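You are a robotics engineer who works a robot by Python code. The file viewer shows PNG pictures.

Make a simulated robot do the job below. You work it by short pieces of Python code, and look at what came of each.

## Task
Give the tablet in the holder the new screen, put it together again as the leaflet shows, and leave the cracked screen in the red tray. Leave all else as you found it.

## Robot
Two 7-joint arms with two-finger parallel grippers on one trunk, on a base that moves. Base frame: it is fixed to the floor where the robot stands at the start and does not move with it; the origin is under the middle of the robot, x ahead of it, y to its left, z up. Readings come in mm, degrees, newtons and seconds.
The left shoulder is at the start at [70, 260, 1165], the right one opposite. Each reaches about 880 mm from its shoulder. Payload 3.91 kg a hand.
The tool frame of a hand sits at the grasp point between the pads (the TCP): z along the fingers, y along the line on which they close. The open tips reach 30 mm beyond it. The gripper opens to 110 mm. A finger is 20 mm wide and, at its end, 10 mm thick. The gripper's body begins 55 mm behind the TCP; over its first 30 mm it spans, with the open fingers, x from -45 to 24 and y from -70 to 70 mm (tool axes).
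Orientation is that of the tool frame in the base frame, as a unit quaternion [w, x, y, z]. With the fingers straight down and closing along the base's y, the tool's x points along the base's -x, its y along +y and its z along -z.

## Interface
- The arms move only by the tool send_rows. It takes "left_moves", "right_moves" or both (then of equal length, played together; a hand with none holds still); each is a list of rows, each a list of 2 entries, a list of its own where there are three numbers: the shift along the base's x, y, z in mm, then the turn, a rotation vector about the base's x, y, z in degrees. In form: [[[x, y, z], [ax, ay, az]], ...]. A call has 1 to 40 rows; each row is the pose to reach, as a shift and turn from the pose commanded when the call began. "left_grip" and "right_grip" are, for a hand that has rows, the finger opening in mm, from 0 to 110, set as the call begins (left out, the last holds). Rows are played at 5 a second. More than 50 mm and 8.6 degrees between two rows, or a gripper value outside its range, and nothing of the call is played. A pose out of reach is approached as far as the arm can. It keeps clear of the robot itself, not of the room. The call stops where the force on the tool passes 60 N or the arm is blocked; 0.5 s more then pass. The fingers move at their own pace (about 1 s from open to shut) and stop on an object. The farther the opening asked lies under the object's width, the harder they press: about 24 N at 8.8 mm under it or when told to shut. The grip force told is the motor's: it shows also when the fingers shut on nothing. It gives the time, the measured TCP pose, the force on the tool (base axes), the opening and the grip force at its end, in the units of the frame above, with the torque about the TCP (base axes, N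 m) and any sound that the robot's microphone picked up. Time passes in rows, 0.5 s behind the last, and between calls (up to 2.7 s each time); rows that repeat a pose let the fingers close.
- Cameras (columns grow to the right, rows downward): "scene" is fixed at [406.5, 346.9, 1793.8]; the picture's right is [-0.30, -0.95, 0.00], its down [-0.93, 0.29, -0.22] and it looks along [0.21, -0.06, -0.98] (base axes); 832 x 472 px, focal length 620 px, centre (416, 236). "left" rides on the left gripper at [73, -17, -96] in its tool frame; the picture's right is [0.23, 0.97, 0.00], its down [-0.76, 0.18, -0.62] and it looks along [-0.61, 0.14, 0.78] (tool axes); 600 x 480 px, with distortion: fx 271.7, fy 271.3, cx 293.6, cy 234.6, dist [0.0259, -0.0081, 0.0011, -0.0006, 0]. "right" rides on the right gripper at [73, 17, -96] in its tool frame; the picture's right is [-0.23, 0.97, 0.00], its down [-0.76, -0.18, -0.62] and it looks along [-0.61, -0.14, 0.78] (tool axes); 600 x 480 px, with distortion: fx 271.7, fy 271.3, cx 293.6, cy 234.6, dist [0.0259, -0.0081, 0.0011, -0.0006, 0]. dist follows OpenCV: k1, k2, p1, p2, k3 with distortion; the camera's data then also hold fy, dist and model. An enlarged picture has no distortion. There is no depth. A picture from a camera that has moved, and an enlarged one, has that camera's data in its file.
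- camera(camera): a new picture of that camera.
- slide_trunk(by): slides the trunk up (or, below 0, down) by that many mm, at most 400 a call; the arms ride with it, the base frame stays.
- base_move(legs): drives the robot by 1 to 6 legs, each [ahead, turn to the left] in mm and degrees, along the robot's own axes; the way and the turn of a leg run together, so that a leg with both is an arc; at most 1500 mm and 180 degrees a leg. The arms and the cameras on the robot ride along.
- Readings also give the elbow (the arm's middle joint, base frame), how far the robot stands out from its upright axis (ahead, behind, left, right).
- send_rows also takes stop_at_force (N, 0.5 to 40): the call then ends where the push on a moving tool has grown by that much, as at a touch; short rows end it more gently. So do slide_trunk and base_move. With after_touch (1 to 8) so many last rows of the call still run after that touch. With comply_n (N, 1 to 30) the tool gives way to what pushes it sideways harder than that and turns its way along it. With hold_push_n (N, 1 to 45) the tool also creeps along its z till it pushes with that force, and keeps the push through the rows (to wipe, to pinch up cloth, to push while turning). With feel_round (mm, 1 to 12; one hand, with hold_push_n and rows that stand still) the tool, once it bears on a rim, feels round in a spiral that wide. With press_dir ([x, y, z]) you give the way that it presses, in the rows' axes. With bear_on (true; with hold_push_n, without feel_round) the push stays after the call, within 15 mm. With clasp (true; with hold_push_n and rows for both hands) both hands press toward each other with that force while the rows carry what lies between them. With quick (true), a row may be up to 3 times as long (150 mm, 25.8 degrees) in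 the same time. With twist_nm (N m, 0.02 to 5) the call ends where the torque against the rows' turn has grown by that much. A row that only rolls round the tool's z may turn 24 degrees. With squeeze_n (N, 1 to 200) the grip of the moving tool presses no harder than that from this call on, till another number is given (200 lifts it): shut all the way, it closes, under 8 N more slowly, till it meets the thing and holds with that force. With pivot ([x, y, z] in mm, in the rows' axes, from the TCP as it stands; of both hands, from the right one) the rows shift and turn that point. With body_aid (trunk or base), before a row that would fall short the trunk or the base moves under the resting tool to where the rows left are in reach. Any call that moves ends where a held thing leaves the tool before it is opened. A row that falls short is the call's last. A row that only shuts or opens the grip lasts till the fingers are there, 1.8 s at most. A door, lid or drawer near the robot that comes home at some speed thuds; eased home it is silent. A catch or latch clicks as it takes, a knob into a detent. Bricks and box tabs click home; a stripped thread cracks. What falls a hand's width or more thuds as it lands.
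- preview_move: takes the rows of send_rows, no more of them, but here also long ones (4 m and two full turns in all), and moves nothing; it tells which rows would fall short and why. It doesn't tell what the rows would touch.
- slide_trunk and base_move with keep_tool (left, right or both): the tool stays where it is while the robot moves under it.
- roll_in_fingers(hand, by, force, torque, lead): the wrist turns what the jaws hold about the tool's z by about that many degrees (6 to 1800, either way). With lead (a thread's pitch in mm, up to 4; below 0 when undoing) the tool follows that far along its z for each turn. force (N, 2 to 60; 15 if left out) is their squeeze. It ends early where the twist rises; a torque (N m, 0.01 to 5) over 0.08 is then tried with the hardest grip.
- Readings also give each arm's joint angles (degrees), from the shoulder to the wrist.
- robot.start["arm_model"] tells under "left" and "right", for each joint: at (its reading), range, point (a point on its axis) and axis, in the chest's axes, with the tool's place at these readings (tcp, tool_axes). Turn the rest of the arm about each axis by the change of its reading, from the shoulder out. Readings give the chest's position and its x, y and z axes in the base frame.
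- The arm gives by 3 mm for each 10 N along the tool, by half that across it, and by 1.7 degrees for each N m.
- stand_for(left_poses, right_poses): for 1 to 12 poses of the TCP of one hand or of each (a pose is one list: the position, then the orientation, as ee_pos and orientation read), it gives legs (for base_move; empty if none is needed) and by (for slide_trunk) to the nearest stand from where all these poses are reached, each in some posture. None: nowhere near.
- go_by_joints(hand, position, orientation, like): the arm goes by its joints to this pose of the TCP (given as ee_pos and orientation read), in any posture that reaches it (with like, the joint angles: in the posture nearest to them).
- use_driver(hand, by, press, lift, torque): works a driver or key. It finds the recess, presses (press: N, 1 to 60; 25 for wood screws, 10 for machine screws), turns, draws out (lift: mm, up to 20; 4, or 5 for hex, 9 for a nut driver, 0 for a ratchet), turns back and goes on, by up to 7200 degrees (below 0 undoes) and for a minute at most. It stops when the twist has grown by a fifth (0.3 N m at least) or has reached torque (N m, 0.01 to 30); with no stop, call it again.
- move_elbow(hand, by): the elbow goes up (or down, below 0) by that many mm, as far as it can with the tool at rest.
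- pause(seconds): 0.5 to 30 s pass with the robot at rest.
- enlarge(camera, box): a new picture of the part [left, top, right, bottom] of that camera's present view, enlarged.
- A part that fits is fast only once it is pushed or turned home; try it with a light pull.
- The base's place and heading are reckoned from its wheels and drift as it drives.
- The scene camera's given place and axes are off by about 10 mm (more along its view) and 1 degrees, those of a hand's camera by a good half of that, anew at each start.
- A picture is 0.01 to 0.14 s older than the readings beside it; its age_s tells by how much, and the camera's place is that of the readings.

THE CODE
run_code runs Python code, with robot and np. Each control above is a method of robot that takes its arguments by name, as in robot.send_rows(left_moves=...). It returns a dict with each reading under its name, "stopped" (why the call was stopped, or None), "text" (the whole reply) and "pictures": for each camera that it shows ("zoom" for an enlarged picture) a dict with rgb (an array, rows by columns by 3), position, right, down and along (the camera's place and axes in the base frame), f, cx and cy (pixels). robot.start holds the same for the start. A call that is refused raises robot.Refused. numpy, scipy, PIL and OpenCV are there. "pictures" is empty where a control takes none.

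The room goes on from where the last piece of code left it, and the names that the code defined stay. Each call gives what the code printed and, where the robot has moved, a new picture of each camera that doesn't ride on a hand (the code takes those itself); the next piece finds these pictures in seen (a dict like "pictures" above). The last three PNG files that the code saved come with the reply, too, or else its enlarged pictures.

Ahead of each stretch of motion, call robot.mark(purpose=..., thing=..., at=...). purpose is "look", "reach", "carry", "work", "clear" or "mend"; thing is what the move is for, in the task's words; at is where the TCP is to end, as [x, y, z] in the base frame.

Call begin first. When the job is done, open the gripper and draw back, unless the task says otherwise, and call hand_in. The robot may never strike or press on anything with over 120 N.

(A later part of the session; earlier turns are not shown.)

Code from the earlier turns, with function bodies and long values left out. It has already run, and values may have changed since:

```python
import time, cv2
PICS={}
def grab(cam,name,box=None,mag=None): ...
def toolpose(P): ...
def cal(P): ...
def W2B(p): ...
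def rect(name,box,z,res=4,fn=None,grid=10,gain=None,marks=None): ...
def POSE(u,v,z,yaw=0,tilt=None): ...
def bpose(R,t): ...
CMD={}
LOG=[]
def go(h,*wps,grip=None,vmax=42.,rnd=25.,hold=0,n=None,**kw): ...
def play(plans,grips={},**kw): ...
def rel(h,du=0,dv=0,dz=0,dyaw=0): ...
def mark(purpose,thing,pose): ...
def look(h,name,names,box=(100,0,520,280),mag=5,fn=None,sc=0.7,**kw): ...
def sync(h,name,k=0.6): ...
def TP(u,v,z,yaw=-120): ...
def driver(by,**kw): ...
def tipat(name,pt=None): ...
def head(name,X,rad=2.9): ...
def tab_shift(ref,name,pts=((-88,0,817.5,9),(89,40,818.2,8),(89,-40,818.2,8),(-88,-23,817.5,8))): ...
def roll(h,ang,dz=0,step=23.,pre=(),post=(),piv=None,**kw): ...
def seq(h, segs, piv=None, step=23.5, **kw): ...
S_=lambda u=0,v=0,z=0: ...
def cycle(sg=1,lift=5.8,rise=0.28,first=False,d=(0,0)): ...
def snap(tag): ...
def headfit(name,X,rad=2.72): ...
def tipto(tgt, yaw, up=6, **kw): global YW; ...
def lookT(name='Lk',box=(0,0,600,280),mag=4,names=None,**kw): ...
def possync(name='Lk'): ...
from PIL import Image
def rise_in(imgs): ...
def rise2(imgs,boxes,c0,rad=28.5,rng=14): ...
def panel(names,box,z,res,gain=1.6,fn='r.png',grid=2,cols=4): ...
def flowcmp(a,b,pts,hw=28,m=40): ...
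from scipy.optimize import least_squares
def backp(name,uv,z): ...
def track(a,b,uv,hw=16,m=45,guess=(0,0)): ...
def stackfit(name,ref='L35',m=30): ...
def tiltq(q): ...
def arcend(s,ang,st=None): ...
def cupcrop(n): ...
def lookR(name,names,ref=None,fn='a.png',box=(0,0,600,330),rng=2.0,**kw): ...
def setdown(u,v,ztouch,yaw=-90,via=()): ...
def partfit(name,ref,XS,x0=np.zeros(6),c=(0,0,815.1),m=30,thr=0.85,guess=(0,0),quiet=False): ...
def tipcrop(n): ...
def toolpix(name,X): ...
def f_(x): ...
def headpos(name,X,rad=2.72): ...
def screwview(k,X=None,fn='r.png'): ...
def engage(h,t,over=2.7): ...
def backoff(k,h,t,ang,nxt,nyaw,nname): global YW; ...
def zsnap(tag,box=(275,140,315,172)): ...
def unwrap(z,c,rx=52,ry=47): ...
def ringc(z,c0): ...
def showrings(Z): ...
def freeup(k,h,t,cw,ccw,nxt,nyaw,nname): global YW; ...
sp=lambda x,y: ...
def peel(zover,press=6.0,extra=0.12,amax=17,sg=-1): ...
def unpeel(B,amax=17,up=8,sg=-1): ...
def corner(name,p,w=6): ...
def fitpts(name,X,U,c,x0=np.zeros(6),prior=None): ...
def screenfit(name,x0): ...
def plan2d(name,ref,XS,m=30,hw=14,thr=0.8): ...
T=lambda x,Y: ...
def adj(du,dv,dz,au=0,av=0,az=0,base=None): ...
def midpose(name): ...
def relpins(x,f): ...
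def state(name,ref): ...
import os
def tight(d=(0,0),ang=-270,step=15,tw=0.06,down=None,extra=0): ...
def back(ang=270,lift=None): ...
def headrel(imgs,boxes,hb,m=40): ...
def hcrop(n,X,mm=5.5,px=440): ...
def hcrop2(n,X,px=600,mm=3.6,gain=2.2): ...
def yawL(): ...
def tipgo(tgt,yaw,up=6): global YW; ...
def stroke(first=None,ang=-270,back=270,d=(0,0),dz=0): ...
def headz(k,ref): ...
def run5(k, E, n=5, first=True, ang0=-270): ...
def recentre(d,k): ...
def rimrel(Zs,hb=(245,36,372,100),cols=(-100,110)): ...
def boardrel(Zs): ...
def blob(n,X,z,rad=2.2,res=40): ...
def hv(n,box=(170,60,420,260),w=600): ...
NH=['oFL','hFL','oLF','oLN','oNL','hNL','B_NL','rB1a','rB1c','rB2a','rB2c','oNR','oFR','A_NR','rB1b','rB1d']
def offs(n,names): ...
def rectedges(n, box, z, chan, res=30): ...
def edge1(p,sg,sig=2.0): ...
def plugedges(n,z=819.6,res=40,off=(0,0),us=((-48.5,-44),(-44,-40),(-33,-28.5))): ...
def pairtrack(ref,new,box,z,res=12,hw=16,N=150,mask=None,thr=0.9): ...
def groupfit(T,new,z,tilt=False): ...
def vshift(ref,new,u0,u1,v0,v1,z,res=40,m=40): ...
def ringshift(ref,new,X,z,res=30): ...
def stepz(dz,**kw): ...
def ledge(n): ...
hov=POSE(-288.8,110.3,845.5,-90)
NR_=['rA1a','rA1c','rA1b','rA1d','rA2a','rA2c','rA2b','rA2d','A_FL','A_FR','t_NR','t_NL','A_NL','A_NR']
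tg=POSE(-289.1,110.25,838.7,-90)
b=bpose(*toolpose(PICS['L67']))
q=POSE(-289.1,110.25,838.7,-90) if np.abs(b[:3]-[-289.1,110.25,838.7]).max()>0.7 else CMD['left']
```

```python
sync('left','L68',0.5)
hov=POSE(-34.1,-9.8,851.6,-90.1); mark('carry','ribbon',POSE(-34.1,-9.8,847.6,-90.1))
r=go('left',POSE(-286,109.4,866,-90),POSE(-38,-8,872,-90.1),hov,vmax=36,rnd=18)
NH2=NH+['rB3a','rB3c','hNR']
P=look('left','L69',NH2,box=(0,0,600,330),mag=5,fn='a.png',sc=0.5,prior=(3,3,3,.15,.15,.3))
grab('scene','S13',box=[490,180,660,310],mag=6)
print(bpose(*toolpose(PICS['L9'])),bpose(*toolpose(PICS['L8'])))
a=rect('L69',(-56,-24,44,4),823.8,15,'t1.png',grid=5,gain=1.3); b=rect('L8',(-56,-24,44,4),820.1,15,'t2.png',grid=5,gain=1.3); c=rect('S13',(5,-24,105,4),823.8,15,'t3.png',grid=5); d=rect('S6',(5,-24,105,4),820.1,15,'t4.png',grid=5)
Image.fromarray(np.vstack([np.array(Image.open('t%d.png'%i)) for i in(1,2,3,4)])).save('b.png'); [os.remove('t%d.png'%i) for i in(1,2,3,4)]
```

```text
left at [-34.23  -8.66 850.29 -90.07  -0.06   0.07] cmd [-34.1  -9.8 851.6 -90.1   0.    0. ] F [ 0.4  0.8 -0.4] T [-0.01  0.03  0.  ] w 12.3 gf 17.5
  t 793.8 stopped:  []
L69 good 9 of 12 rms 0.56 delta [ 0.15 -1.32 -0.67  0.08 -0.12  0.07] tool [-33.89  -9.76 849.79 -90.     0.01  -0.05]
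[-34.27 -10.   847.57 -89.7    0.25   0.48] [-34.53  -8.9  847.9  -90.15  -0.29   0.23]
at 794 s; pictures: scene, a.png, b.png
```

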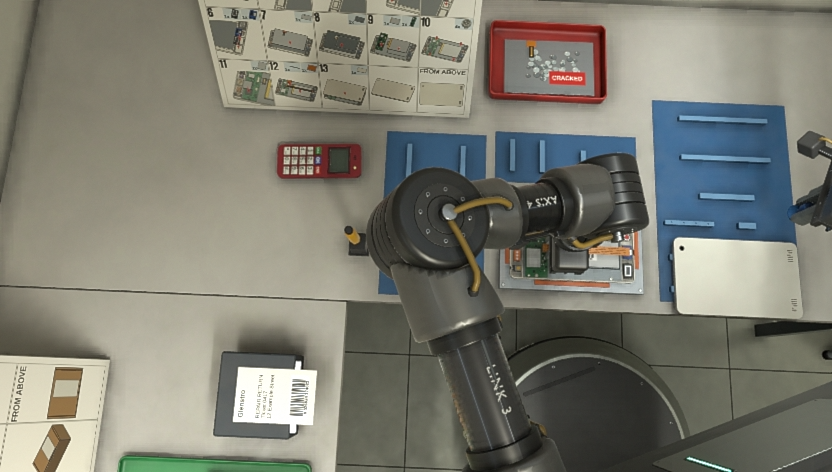

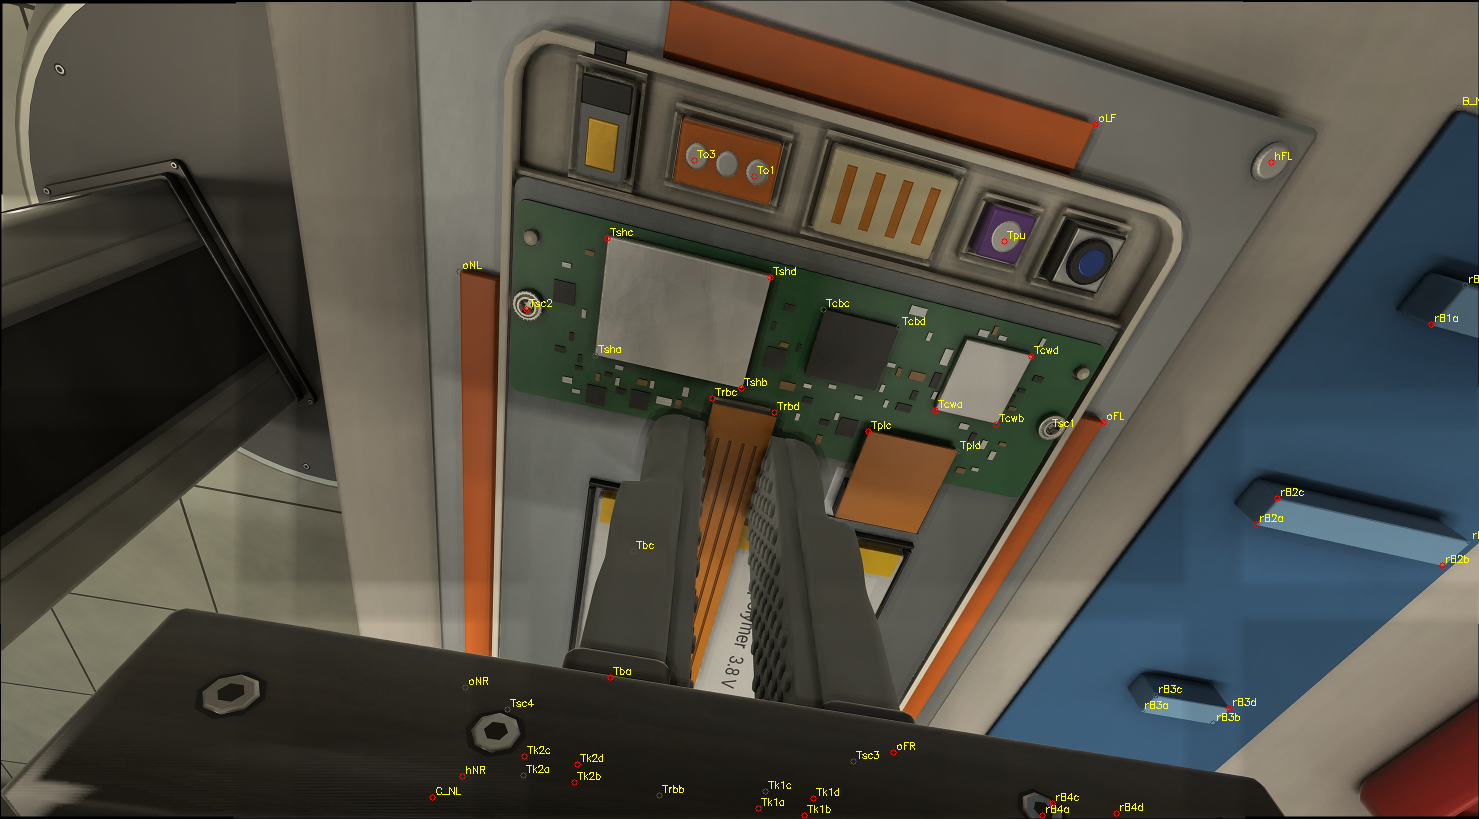

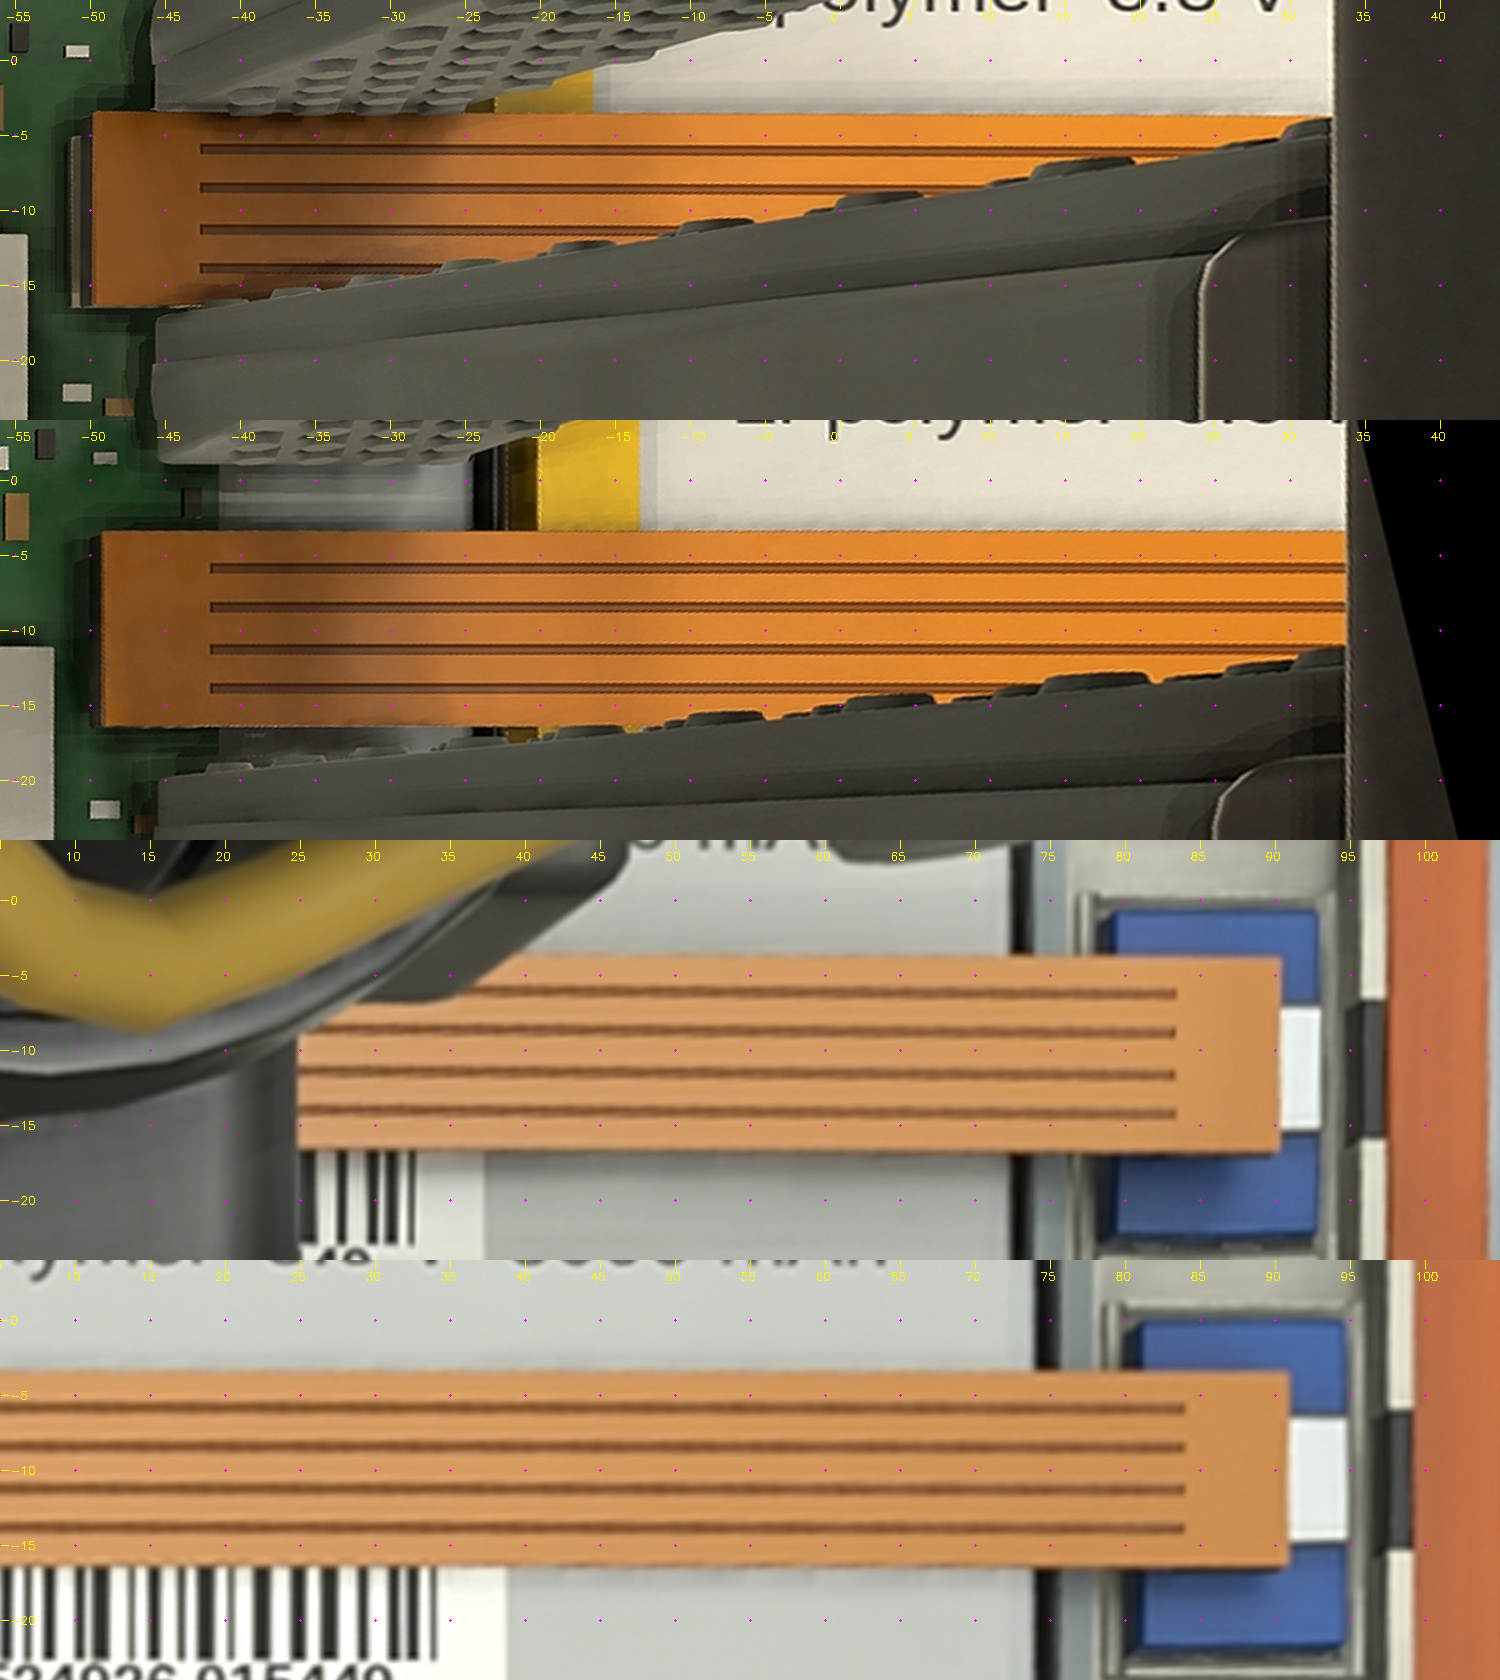

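```python
def ribpos(n,z):
    ch=lambda im:(im[...,0].astype(np.float32)-im[...,2]); res=40
    p=ch(rect(n,(-52,-13,-46.5,-6),z,res)).mean(0); l=-52+edge1(p,1)/res
    p=ch(rect(n,(-48.3,-5,-46,-1.5),z,res)).mean(1); f=-1.5-edge1(p,1)/res
    p=ch(rect(n,(15,-5,25,-1.5),z,res)).mean(1); f2=-1.5-edge1(p,1)/res
    p=rect(n,(-54.5,-30,-51,-14),818.4,res).astype(np.float32).mean(0)[:,0]; p=rect(n,(-53.5,-30,-50,-14),818.4,res).astype(np.float32).mean(0)[:,0]; sh=-53.5+edge1(p,-1)/res
    print(n,'left',round(l,2),'far',round(f,2),'far at u20',round(f2,2),'shield edge',round(sh,2))
ribpos('L8',820.1); ribpos('L7',820.1); ribpos('L69',821.7)
sync('left','L69',0.0)
mark('work','ribbon',rel('left',-0.5,-0.15,-1.7))
r=play({'left':[rel('left',-0.5,-0.15,-0.5,-0.07),rel('left',-0.5,-0.15,-1.3,-0.07),rel('left',-0.5,-0.15,-2.1,-0.07)]+[rel('left',-0.5,-0.15,-2.8,-0.07)]*3},{})
print(r.get('left_mean force'))
P=look('left','L70',NH2,box=(0,0,600,330),mag=5,prior=(3,3,3,.15,.15,.3)); ribpos('L70',820.1)
grab('scene','S14',box=[490,180,660,310],mag=6)
def ribshow(n,s):
    a=rect(n,(-56,-24,44,4),820.1,15,'t1.png',grid=5,gain=1.3); b=rect('L8',(-56,-24,44,4),820.1,15,'t2.png',grid=5,gain=1.3); c=rect(s,(5,-24,105,4),820.1,15,'t3.png',grid=5); d=rect('S6',(5,-24,105,4),820.1,15,'t4.png',grid=5)
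    Image.fromarray(np.vstack([np.array(Image.open('t%d.png'%i)) for i in(1,2,3,4)])).save('b.png'); [os.remove('t%d.png'%i) for i in(1,2,3,4)]
ribshow('L70','S14')
```

```text
L8 left -49.24 far -3.36 far at u20 -3.39 shield edge -51.72
L7 left -49.24 far -3.38 far at u20 -3.39 shield edge -51.72
L69 left -48.92 far -3.01 far at u20 -3.27 shield edge -51.95
left at [-33.73  -9.75 846.94 -89.96  -0.04  -0.04] cmd [-34.39  -9.91 846.99 -90.17   0.     0.  ] F [ 1.2 -0.2  1.4] T [-0.04 -0.   -0.04] w 12.3 gf 17.4
  t 795.1 stopped:  ['heard: pop']
[0.21, -0.05, 0.89]
L70 good 9 of 13 rms 0.98 delta [-0.33  0.28  0.7   0.05 -0.03 -0.04] tool [-34.01  -9.43 847.69 -90.     0.01  -0.07]
L70 left -49.26 far -2.76 far at u20 -3.01 shield edge -51.95
at 795 s; pictures: scene, b.png
```

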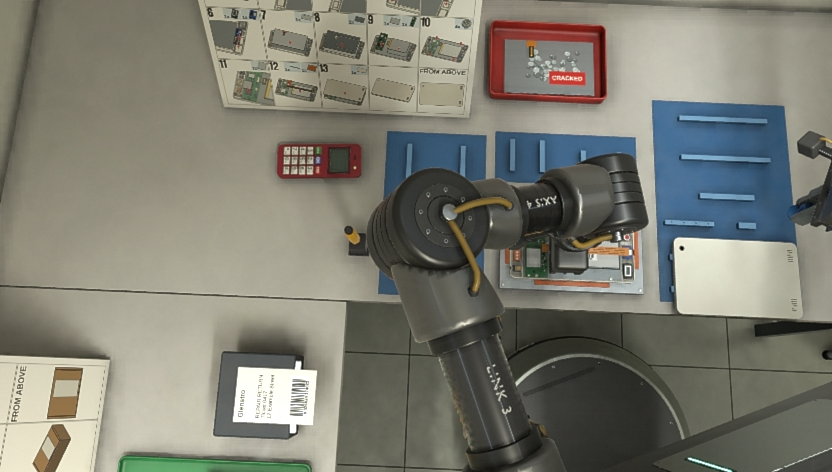

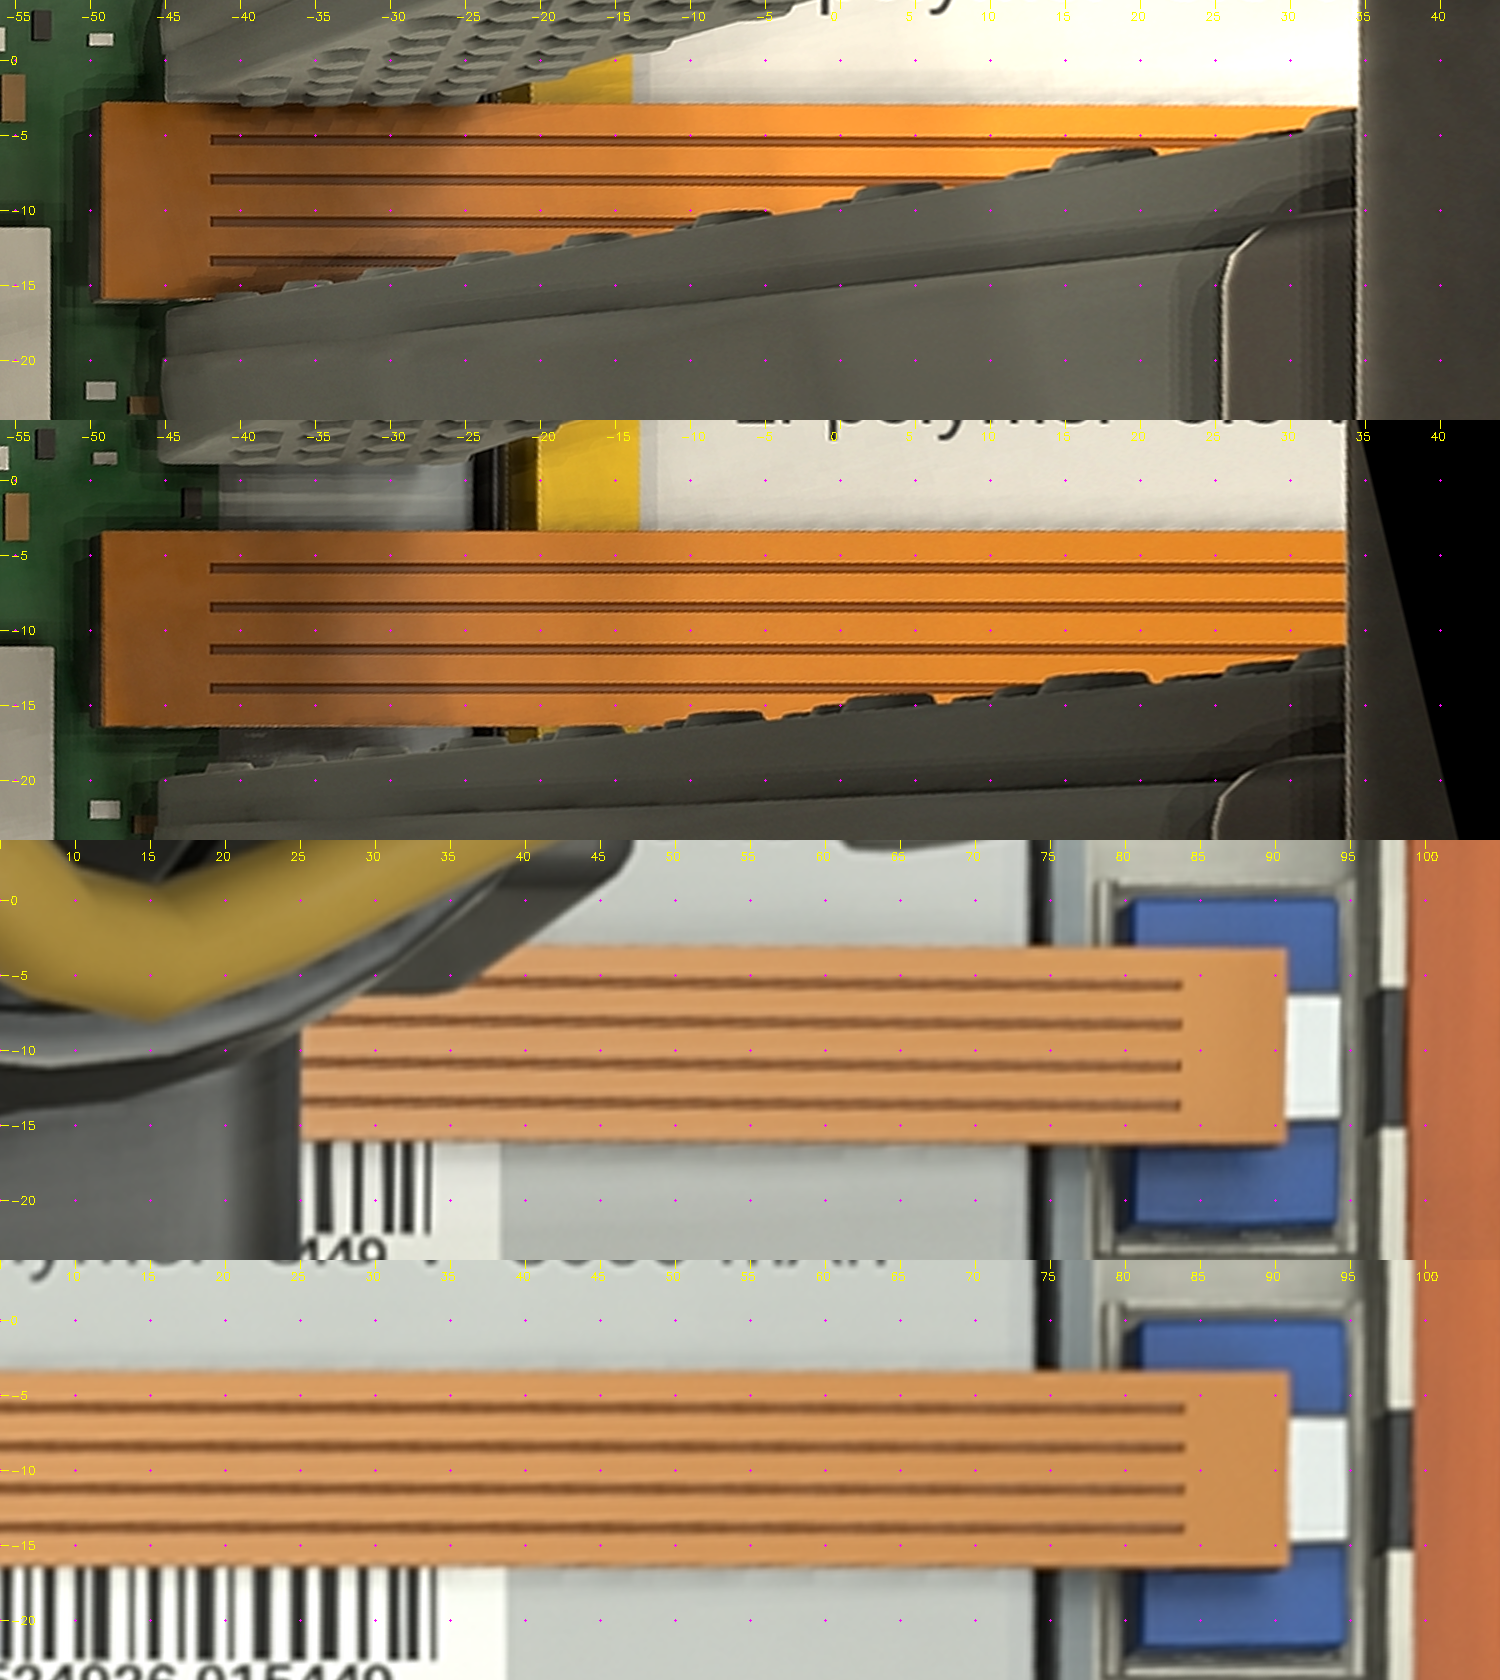

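```python
print(LOG[-1][2]['text'].split('\n')[-1])
mark('clear','ribbon',rel('left',0,0,6.5))
r=play({'left':[CMD['left']]+[rel('left',0,0,d) for d in(1.5,4,6.5)]},{'left':18})
P=look('left','L71',NH2,box=(0,0,600,330),mag=5,prior=(3,3,3,.15,.15,.3)); ribpos('L71',820.1)
sync('left','L71',0.3)
mark('work','ribbon',POSE(-35,-9.8,850.9,-90.1))
r=play({'left':[POSE(-35,-9.8,z,-90.1) for z in(853.5,853.5,853,851.8)]},{'left':3})
P=look('left','L72',NH2,box=(0,0,600,330),mag=5,prior=(3,3,3,.15,.15,.3)); ribpos('L72',820.1)
Image.fromarray(hv('L72',(210,110,380,246),900)).save('a.png')
```

```text
heard: pop
left at [-32.86 -10.09 852.65 -90.07   0.03  -0.03] cmd [-34.39  -9.91 853.49 -90.17   0.     0.  ] F [-1.  -0.4 -0.8] T [-0.01 -0.    0.01] w 18.4 gf 0.1
  t 796.6 stopped:  []
L71 good 10 of 14 rms 0.92 delta [-0.73  0.29  1.65  0.06  0.02  0.08] tool [-33.64  -9.6  854.29 -89.99   0.09  -0.01]
L71 left -49.73 far -3.76 far at u20 -3.93 shield edge -51.97
left at [-35.55  -9.14 852.05 -90.    -0.05   0.03] cmd [-35.   -9.8 851.8 -90.1   0.    0. ] F [-0.1  0.1  0. ] T [0.02 0.03 0.01] w 8.0 gf 0.0
  t 798.0 stopped:  []
L72 good 11 of 15 rms 1.25 delta [ 0.49 -1.39 -0.86  0.25  0.14  0.03] tool [-35.3  -10.08 851.08 -89.98   0.2    0.17]
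L72 left -49.84 far -3.89 far at u20 -2.68 shield edge -52.06
at 798 s; pictures: scene, a.png
```

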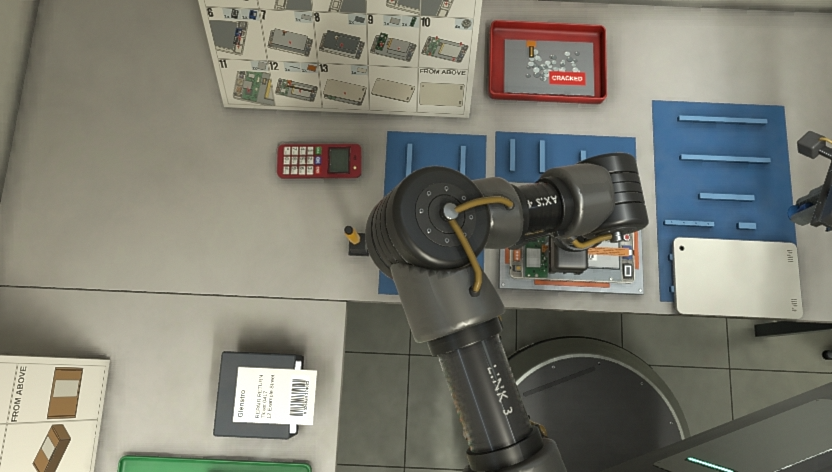

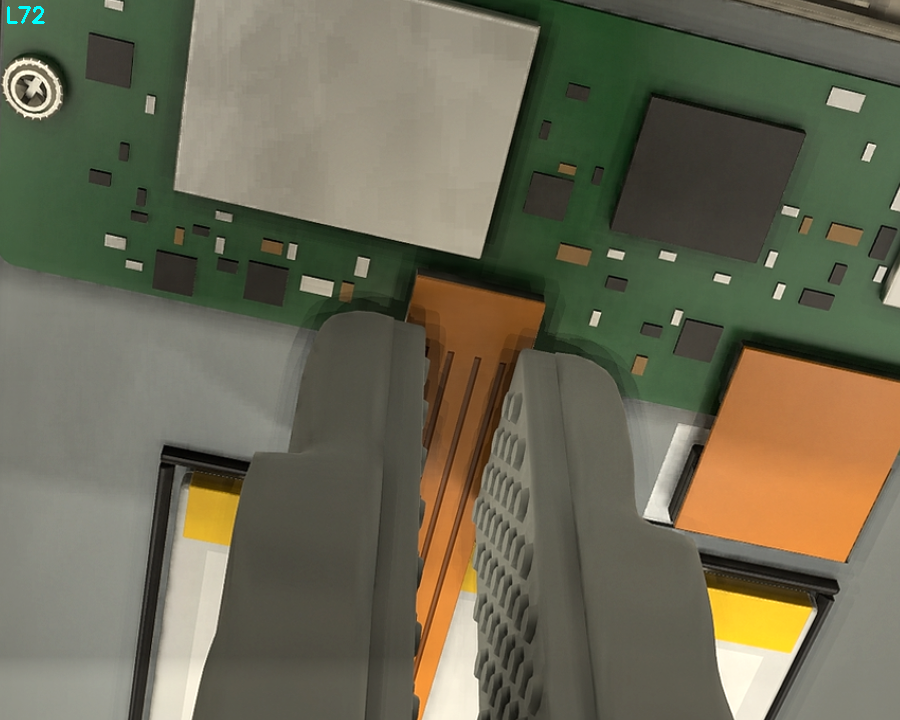

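```python
r,f=stepz(-0.9)
for i in range(4):
    if r.get('heard') or f[2]>5: break
    r,f=stepz(-0.6)
P=look('left','L73',NH2,box=(0,0,600,330),mag=5,prior=(3,3,3,.15,.15,.3)); ribpos('L73',820.1)
Image.fromarray(hv('L73',(210,110,380,246),900)).save('a.png')
```

```text
left at [-35.41  -8.72 851.74 -90.    -0.08   0.03] cmd [-35.   -9.8 850.9 -90.1   0.    0. ] F [-0.4  0.6  1. ] T [-0.02  0.03 -0.02] w 2.1 gf 0.1
  t 798.9 stopped:  []
    mean [0.03 0.35 0.12] None
left at [-35.    -9.19 850.04 -90.02  -0.03  -0.04] cmd [-35.   -9.8 850.3 -90.1   0.    0. ] F [-0.4  0.7  2.6] T [0.02 0.02 0.01] w 2.1 gf 0.0
  t 799.6 stopped:  ['heard: snap']
    mean [-0.38  0.47  1.17] snap
L73 good 10 of 13 rms 1.05 delta [-0.63  0.01  0.35 -0.01 -0.07  0.02] tool [-35.52  -9.17 850.47 -90.    -0.04  -0.11]
L73 left -49.87 far -3.39 far at u20 -2.62 shield edge -51.97
at 800 s; pictures: scene, a.png
```

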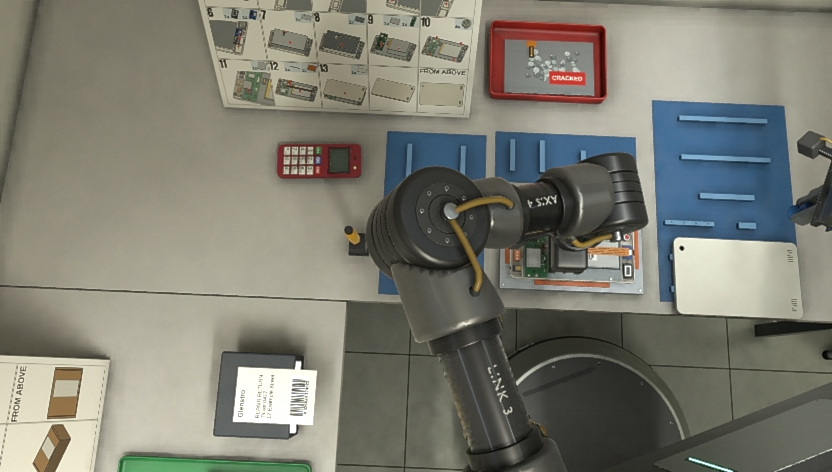

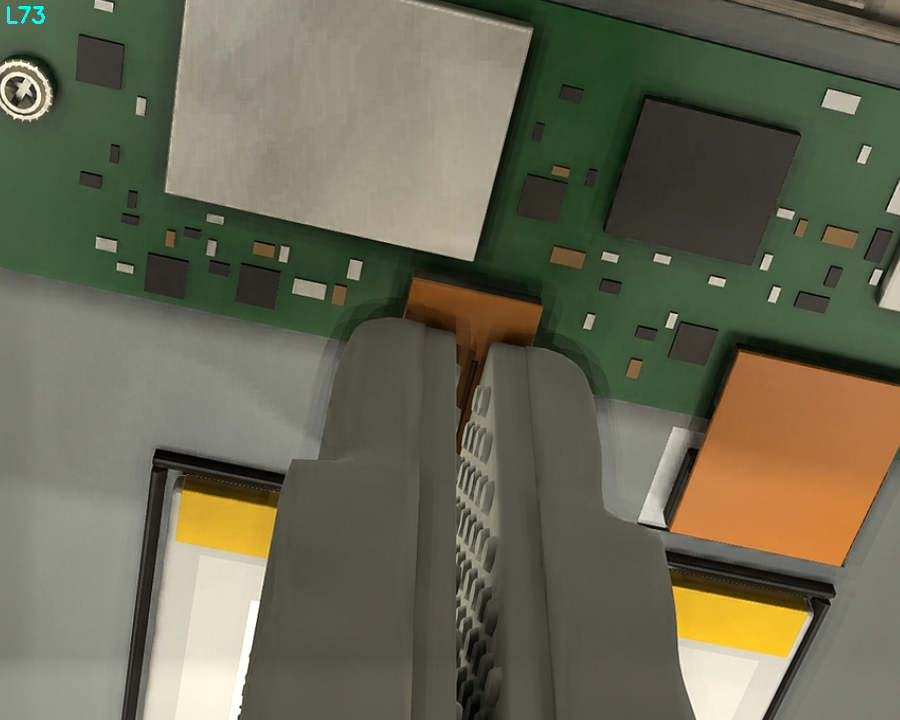

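```python
mark('clear','ribbon',rel('left',0,0,8))
r=play({'left':[rel('left',0,0,d) for d in(0.4,0.8,1.2,1.7,2.4,4,8)]},{})
P=look('left','L74',NH2,box=(0,0,600,330),mag=5,prior=(3,3,3,.15,.15,.3)); ribpos('L74',820.1); ledge('L74'); ledge('L69'); ledge('L9'); ledge('L11')
grab('scene','S15',box=[490,180,660,310],mag=6); ribshow('L74','S15')
```

```text
left at [-35.56  -9.19 857.05 -90.08   0.02   0.12] cmd [-35.   -9.8 858.3 -90.1   0.    0. ] F [-0.   0.3  0.1] T [-0.   -0.02 -0.02] w 2.1 gf 0.0
  t 801.4 stopped:  []
L74 good 10 of 13 rms 0.86 delta [-0.03 -0.47  0.74 -0.01 -0.15  0.1 ] tool [-35.37  -9.55 857.98 -89.98   0.01  -0.03]
L74 left -49.77 far -3.22 far at u20 -3.7 shield edge -51.93
L74 [(-49.64, 54), (-49.36, 99)] left-chip 6.77 far-chip -6.02
L69 [(-49.59, 58), (-49.29, 98)] left-chip 6.79 far-chip -6.0
L9 [(-49.44, 46), (-49.11, 95)] left-chip 6.79 far-chip -6.03
L11 [(-49.49, 45), (-49.19, 100)] left-chip 6.85 far-chip -5.95
at 801 s; pictures: scene, b.png
```

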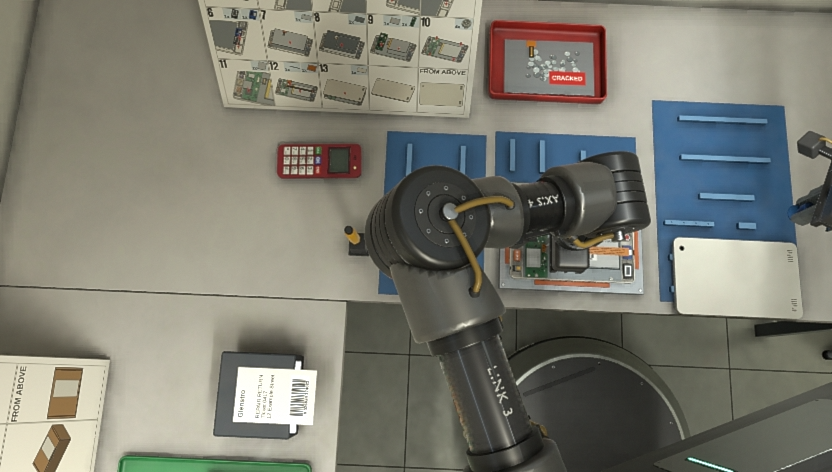

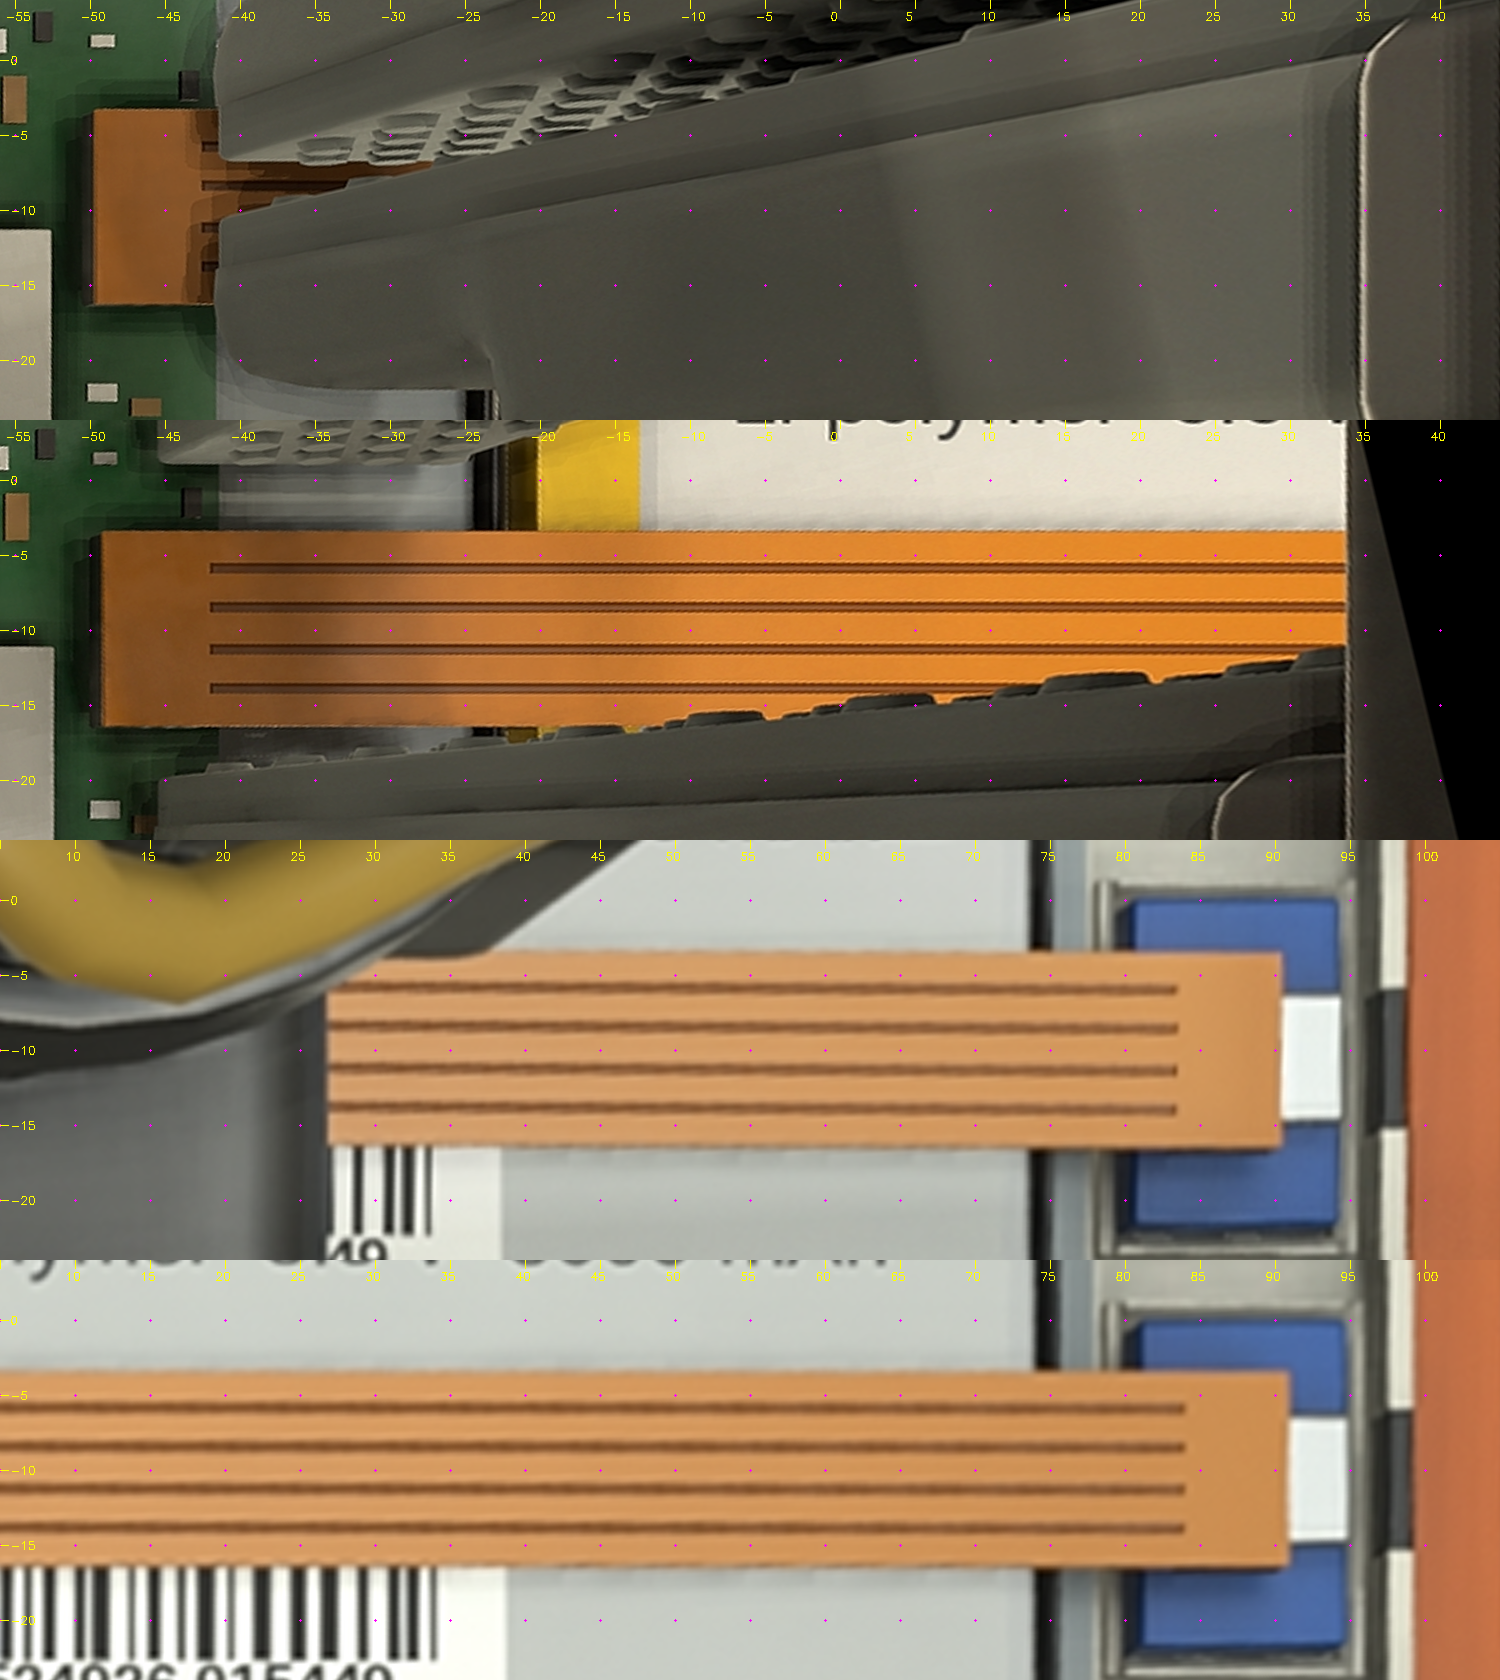

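```python
sync('left','L74',0.5)
mark('work','plug',POSE(-38.5,27.0,850.1,-90.1))
r=go('left',POSE(-38.5,26.6,857.5,-90.1),POSE(-38.5,27.0,851.2,-90.1),vmax=16,rnd=4)
P=look('left','L75',NH,box=(0,0,600,330),mag=4,prior=(3,3,3,.15,.15,.3)); sync('left','L75',0.0)
z0=W2B(CMD['left'][0])[2]
r,f=stepz(849.5-z0)
for i in range(3):
    if r.get('heard') or f[2]>2.4: break
    r,f=stepz(-0.5)
Image.fromarray(hv('L75',(210,110,380,246),700)).save('a.png')
```

```text
left at [-38.02  27.7  851.66 -90.08  -0.24  -0.02] cmd [-38.5  27.  851.2 -90.1   0.    0. ] F [-0.6  0.1  0.2] T [ 0.03 -0.01 -0.01] w 2.1 gf 0.1
  t 802.8 stopped:  []
L75 good 8 of 10 rms 0.88 delta [-0.39 -0.72 -0.77  0.08  0.03  0.03] tool [-38.48  27.15 850.88 -90.05  -0.16   0.01]
left at [-38.03  26.29 850.18 -90.03  -0.14   0.06] cmd [-38.48  27.15 849.5  -90.1    0.     0.  ] F [ 0.2 -0.   1.9] T [0. 0. 0.] w 2.1 gf 0.1
  t 803.6 stopped:  ['heard: snap']
    mean [-0.43  0.24  1.78] snap
at 804 s; pictures: scene, a.png
```

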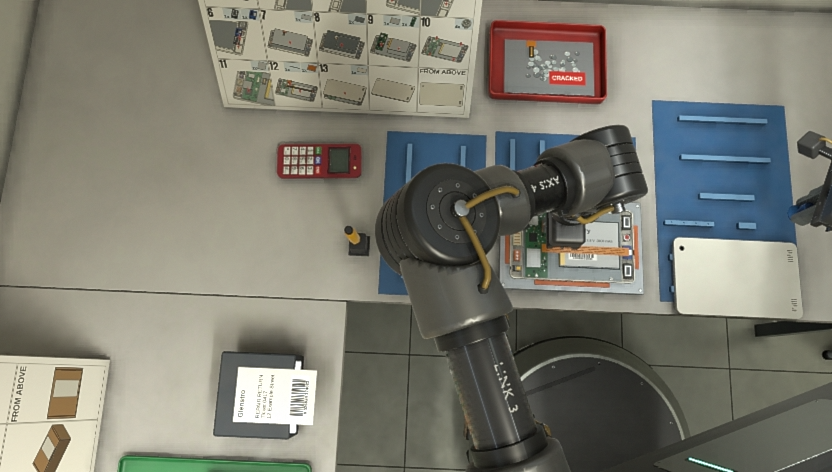

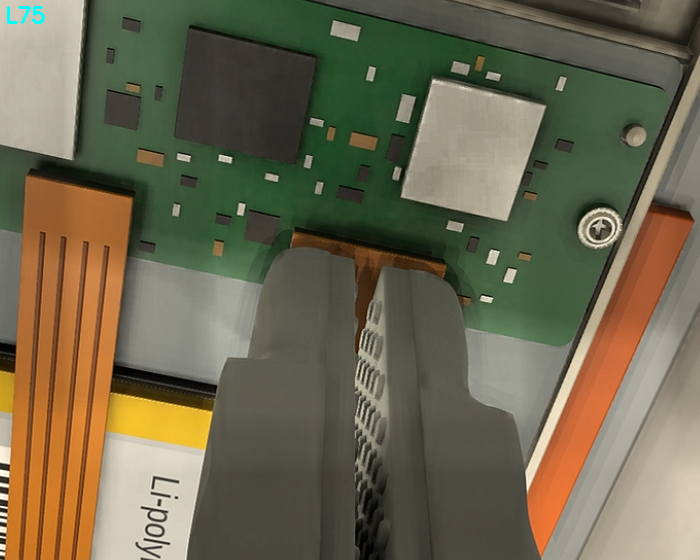

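```python
mark('clear','plug',rel('left',0,0,8))
r=play({'left':[rel('left',0,0,d) for d in(0.4,0.8,1.2,1.7,2.4,4,8)]},{})
P=look('left','L76',NH,box=(0,0,600,330),mag=5,prior=(3,3,3,.15,.15,.3)); ledge('L76')
def patchshift(ref,new,X,z,r0=1.25,res=30):
    box=(X[0]-4,X[1]-4,X[0]+4,X[1]+4); A=np.sqrt(rect(ref,box,z,res)[...,0].astype(np.float32)+4); B=np.sqrt(rect(new,box,z,res)[...,0].astype(np.float32)+4)
    def fit(g):
        g=cv2.GaussianBlur(g,(0,0),2); a=np.radians(np.arange(-100,101,4)); i=np.unravel_index(cv2.GaussianBlur(g,(0,0),18).argmax(),g.shape); c=np.array([i[1],i[0]],float)
        for it in range(5):
            rr=np.arange(0.7,1.9,0.02)*res; P=cv2.remap(g,(c[0]+np.outer(np.cos(a),rr)).astype(np.float32),(c[1]+np.outer(np.sin(a),rr)).astype(np.float32),cv2.INTER_LINEAR)
            d=-np.diff(P,axis=1); r_=rr[d.argmax(1)]
            s=least_squares(lambda x:(x[0]*np.cos(a)+x[1]*np.sin(a)+r0*res-r_),[0,0],loss='cauchy',f_scale=1.5); c=c+s.x[:2]
        return np.array([c[0],-c[1]])/res
    return fit(B)-fit(A)
for ref,new in (('L14','L57'),('L16','L76'),('L14','L54'),('L16','L65'),('L8','L70'),('L11','L74'),('L7','L74')):
    out=[]
    for sv in(54.7,-54.6):
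        a=ringshift(ref,new,(-57.8,sv),817.7); b=patchshift(ref,new,(-69.8,sv),817.3); C=W2B(cal(PICS[new])['position']); wu=(-57.8-C[0])/(C[2]-817.7)
        out+=[a.round(2),b.round(2),'dz',round((a[0]-b[0])/wu,2)]
    print(ref,new,*out)
panel(['L14','L57','L76'],(-76,47,-50,61),817.5,22,gain=1.6,fn='a.png',grid=2,cols=3); panel(['L14','L57','L76'],(-76,-61,-50,-47),817.5,22,gain=1.6,fn='b.png',grid=2,cols=3)
```

```text
left at [-39.79  26.24 858.52 -89.97   0.06  -0.  ] cmd [-38.48  27.15 857.5  -90.1    0.     0.  ] F [-0.1 -0.8 -0.1] T [ 0.04 -0.01 -0.02] w 2.1 gf 0.0
  t 805.5 stopped:  ['heard: pop']
L76 good 8 of 12 rms 0.63 delta [ 1.71  1.11 -0.7  -0.06  0.01 -0.05] tool [-38.07  27.17 857.79 -90.02  -0.01   0.01]
L76 [(-49.59, 57), (-49.31, 55)] left-chip 6.73 far-chip -6.46
L14 L57 [-0.45  0.23] [-0.44  0.3 ] dz -0.03 [-0.79  0.34] [-4.12 -3.19] dz 8.7
L16 L76 [-0.26  0.03] [-0.24  0.11] dz -0.05 [-0.63  0.14] [-0.58  0.11] dz -0.14
L14 L54 [-0.49  0.21] [-0.46  0.27] dz -0.07 [-0.82  0.34] [-1.57 -2.63] dz 1.84
L16 L65 [-0.28  0.14] [-0.25  0.22] dz -0.07 [-0.69  0.26] [-3.54 -3.3 ] dz 7.64
L8 L70 [-0.57  0.1 ] [-0.54  0.14] dz -0.07 [-0.58  0.12] [-0.54  0.15] dz -0.12
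L11 L74 [-0.39 -0.07] [-0.35  0.  ] dz -0.1 [-0.66  0.01] [-0.59  0.04] dz -0.18
L7 L74 [-0.55 -0.05] [-0.53 -0.01] dz -0.08 [-0.56 -0.01] [-0.51  0.  ] dz -0.14
at 806 s; pictures: scene, a.png, b.png
```

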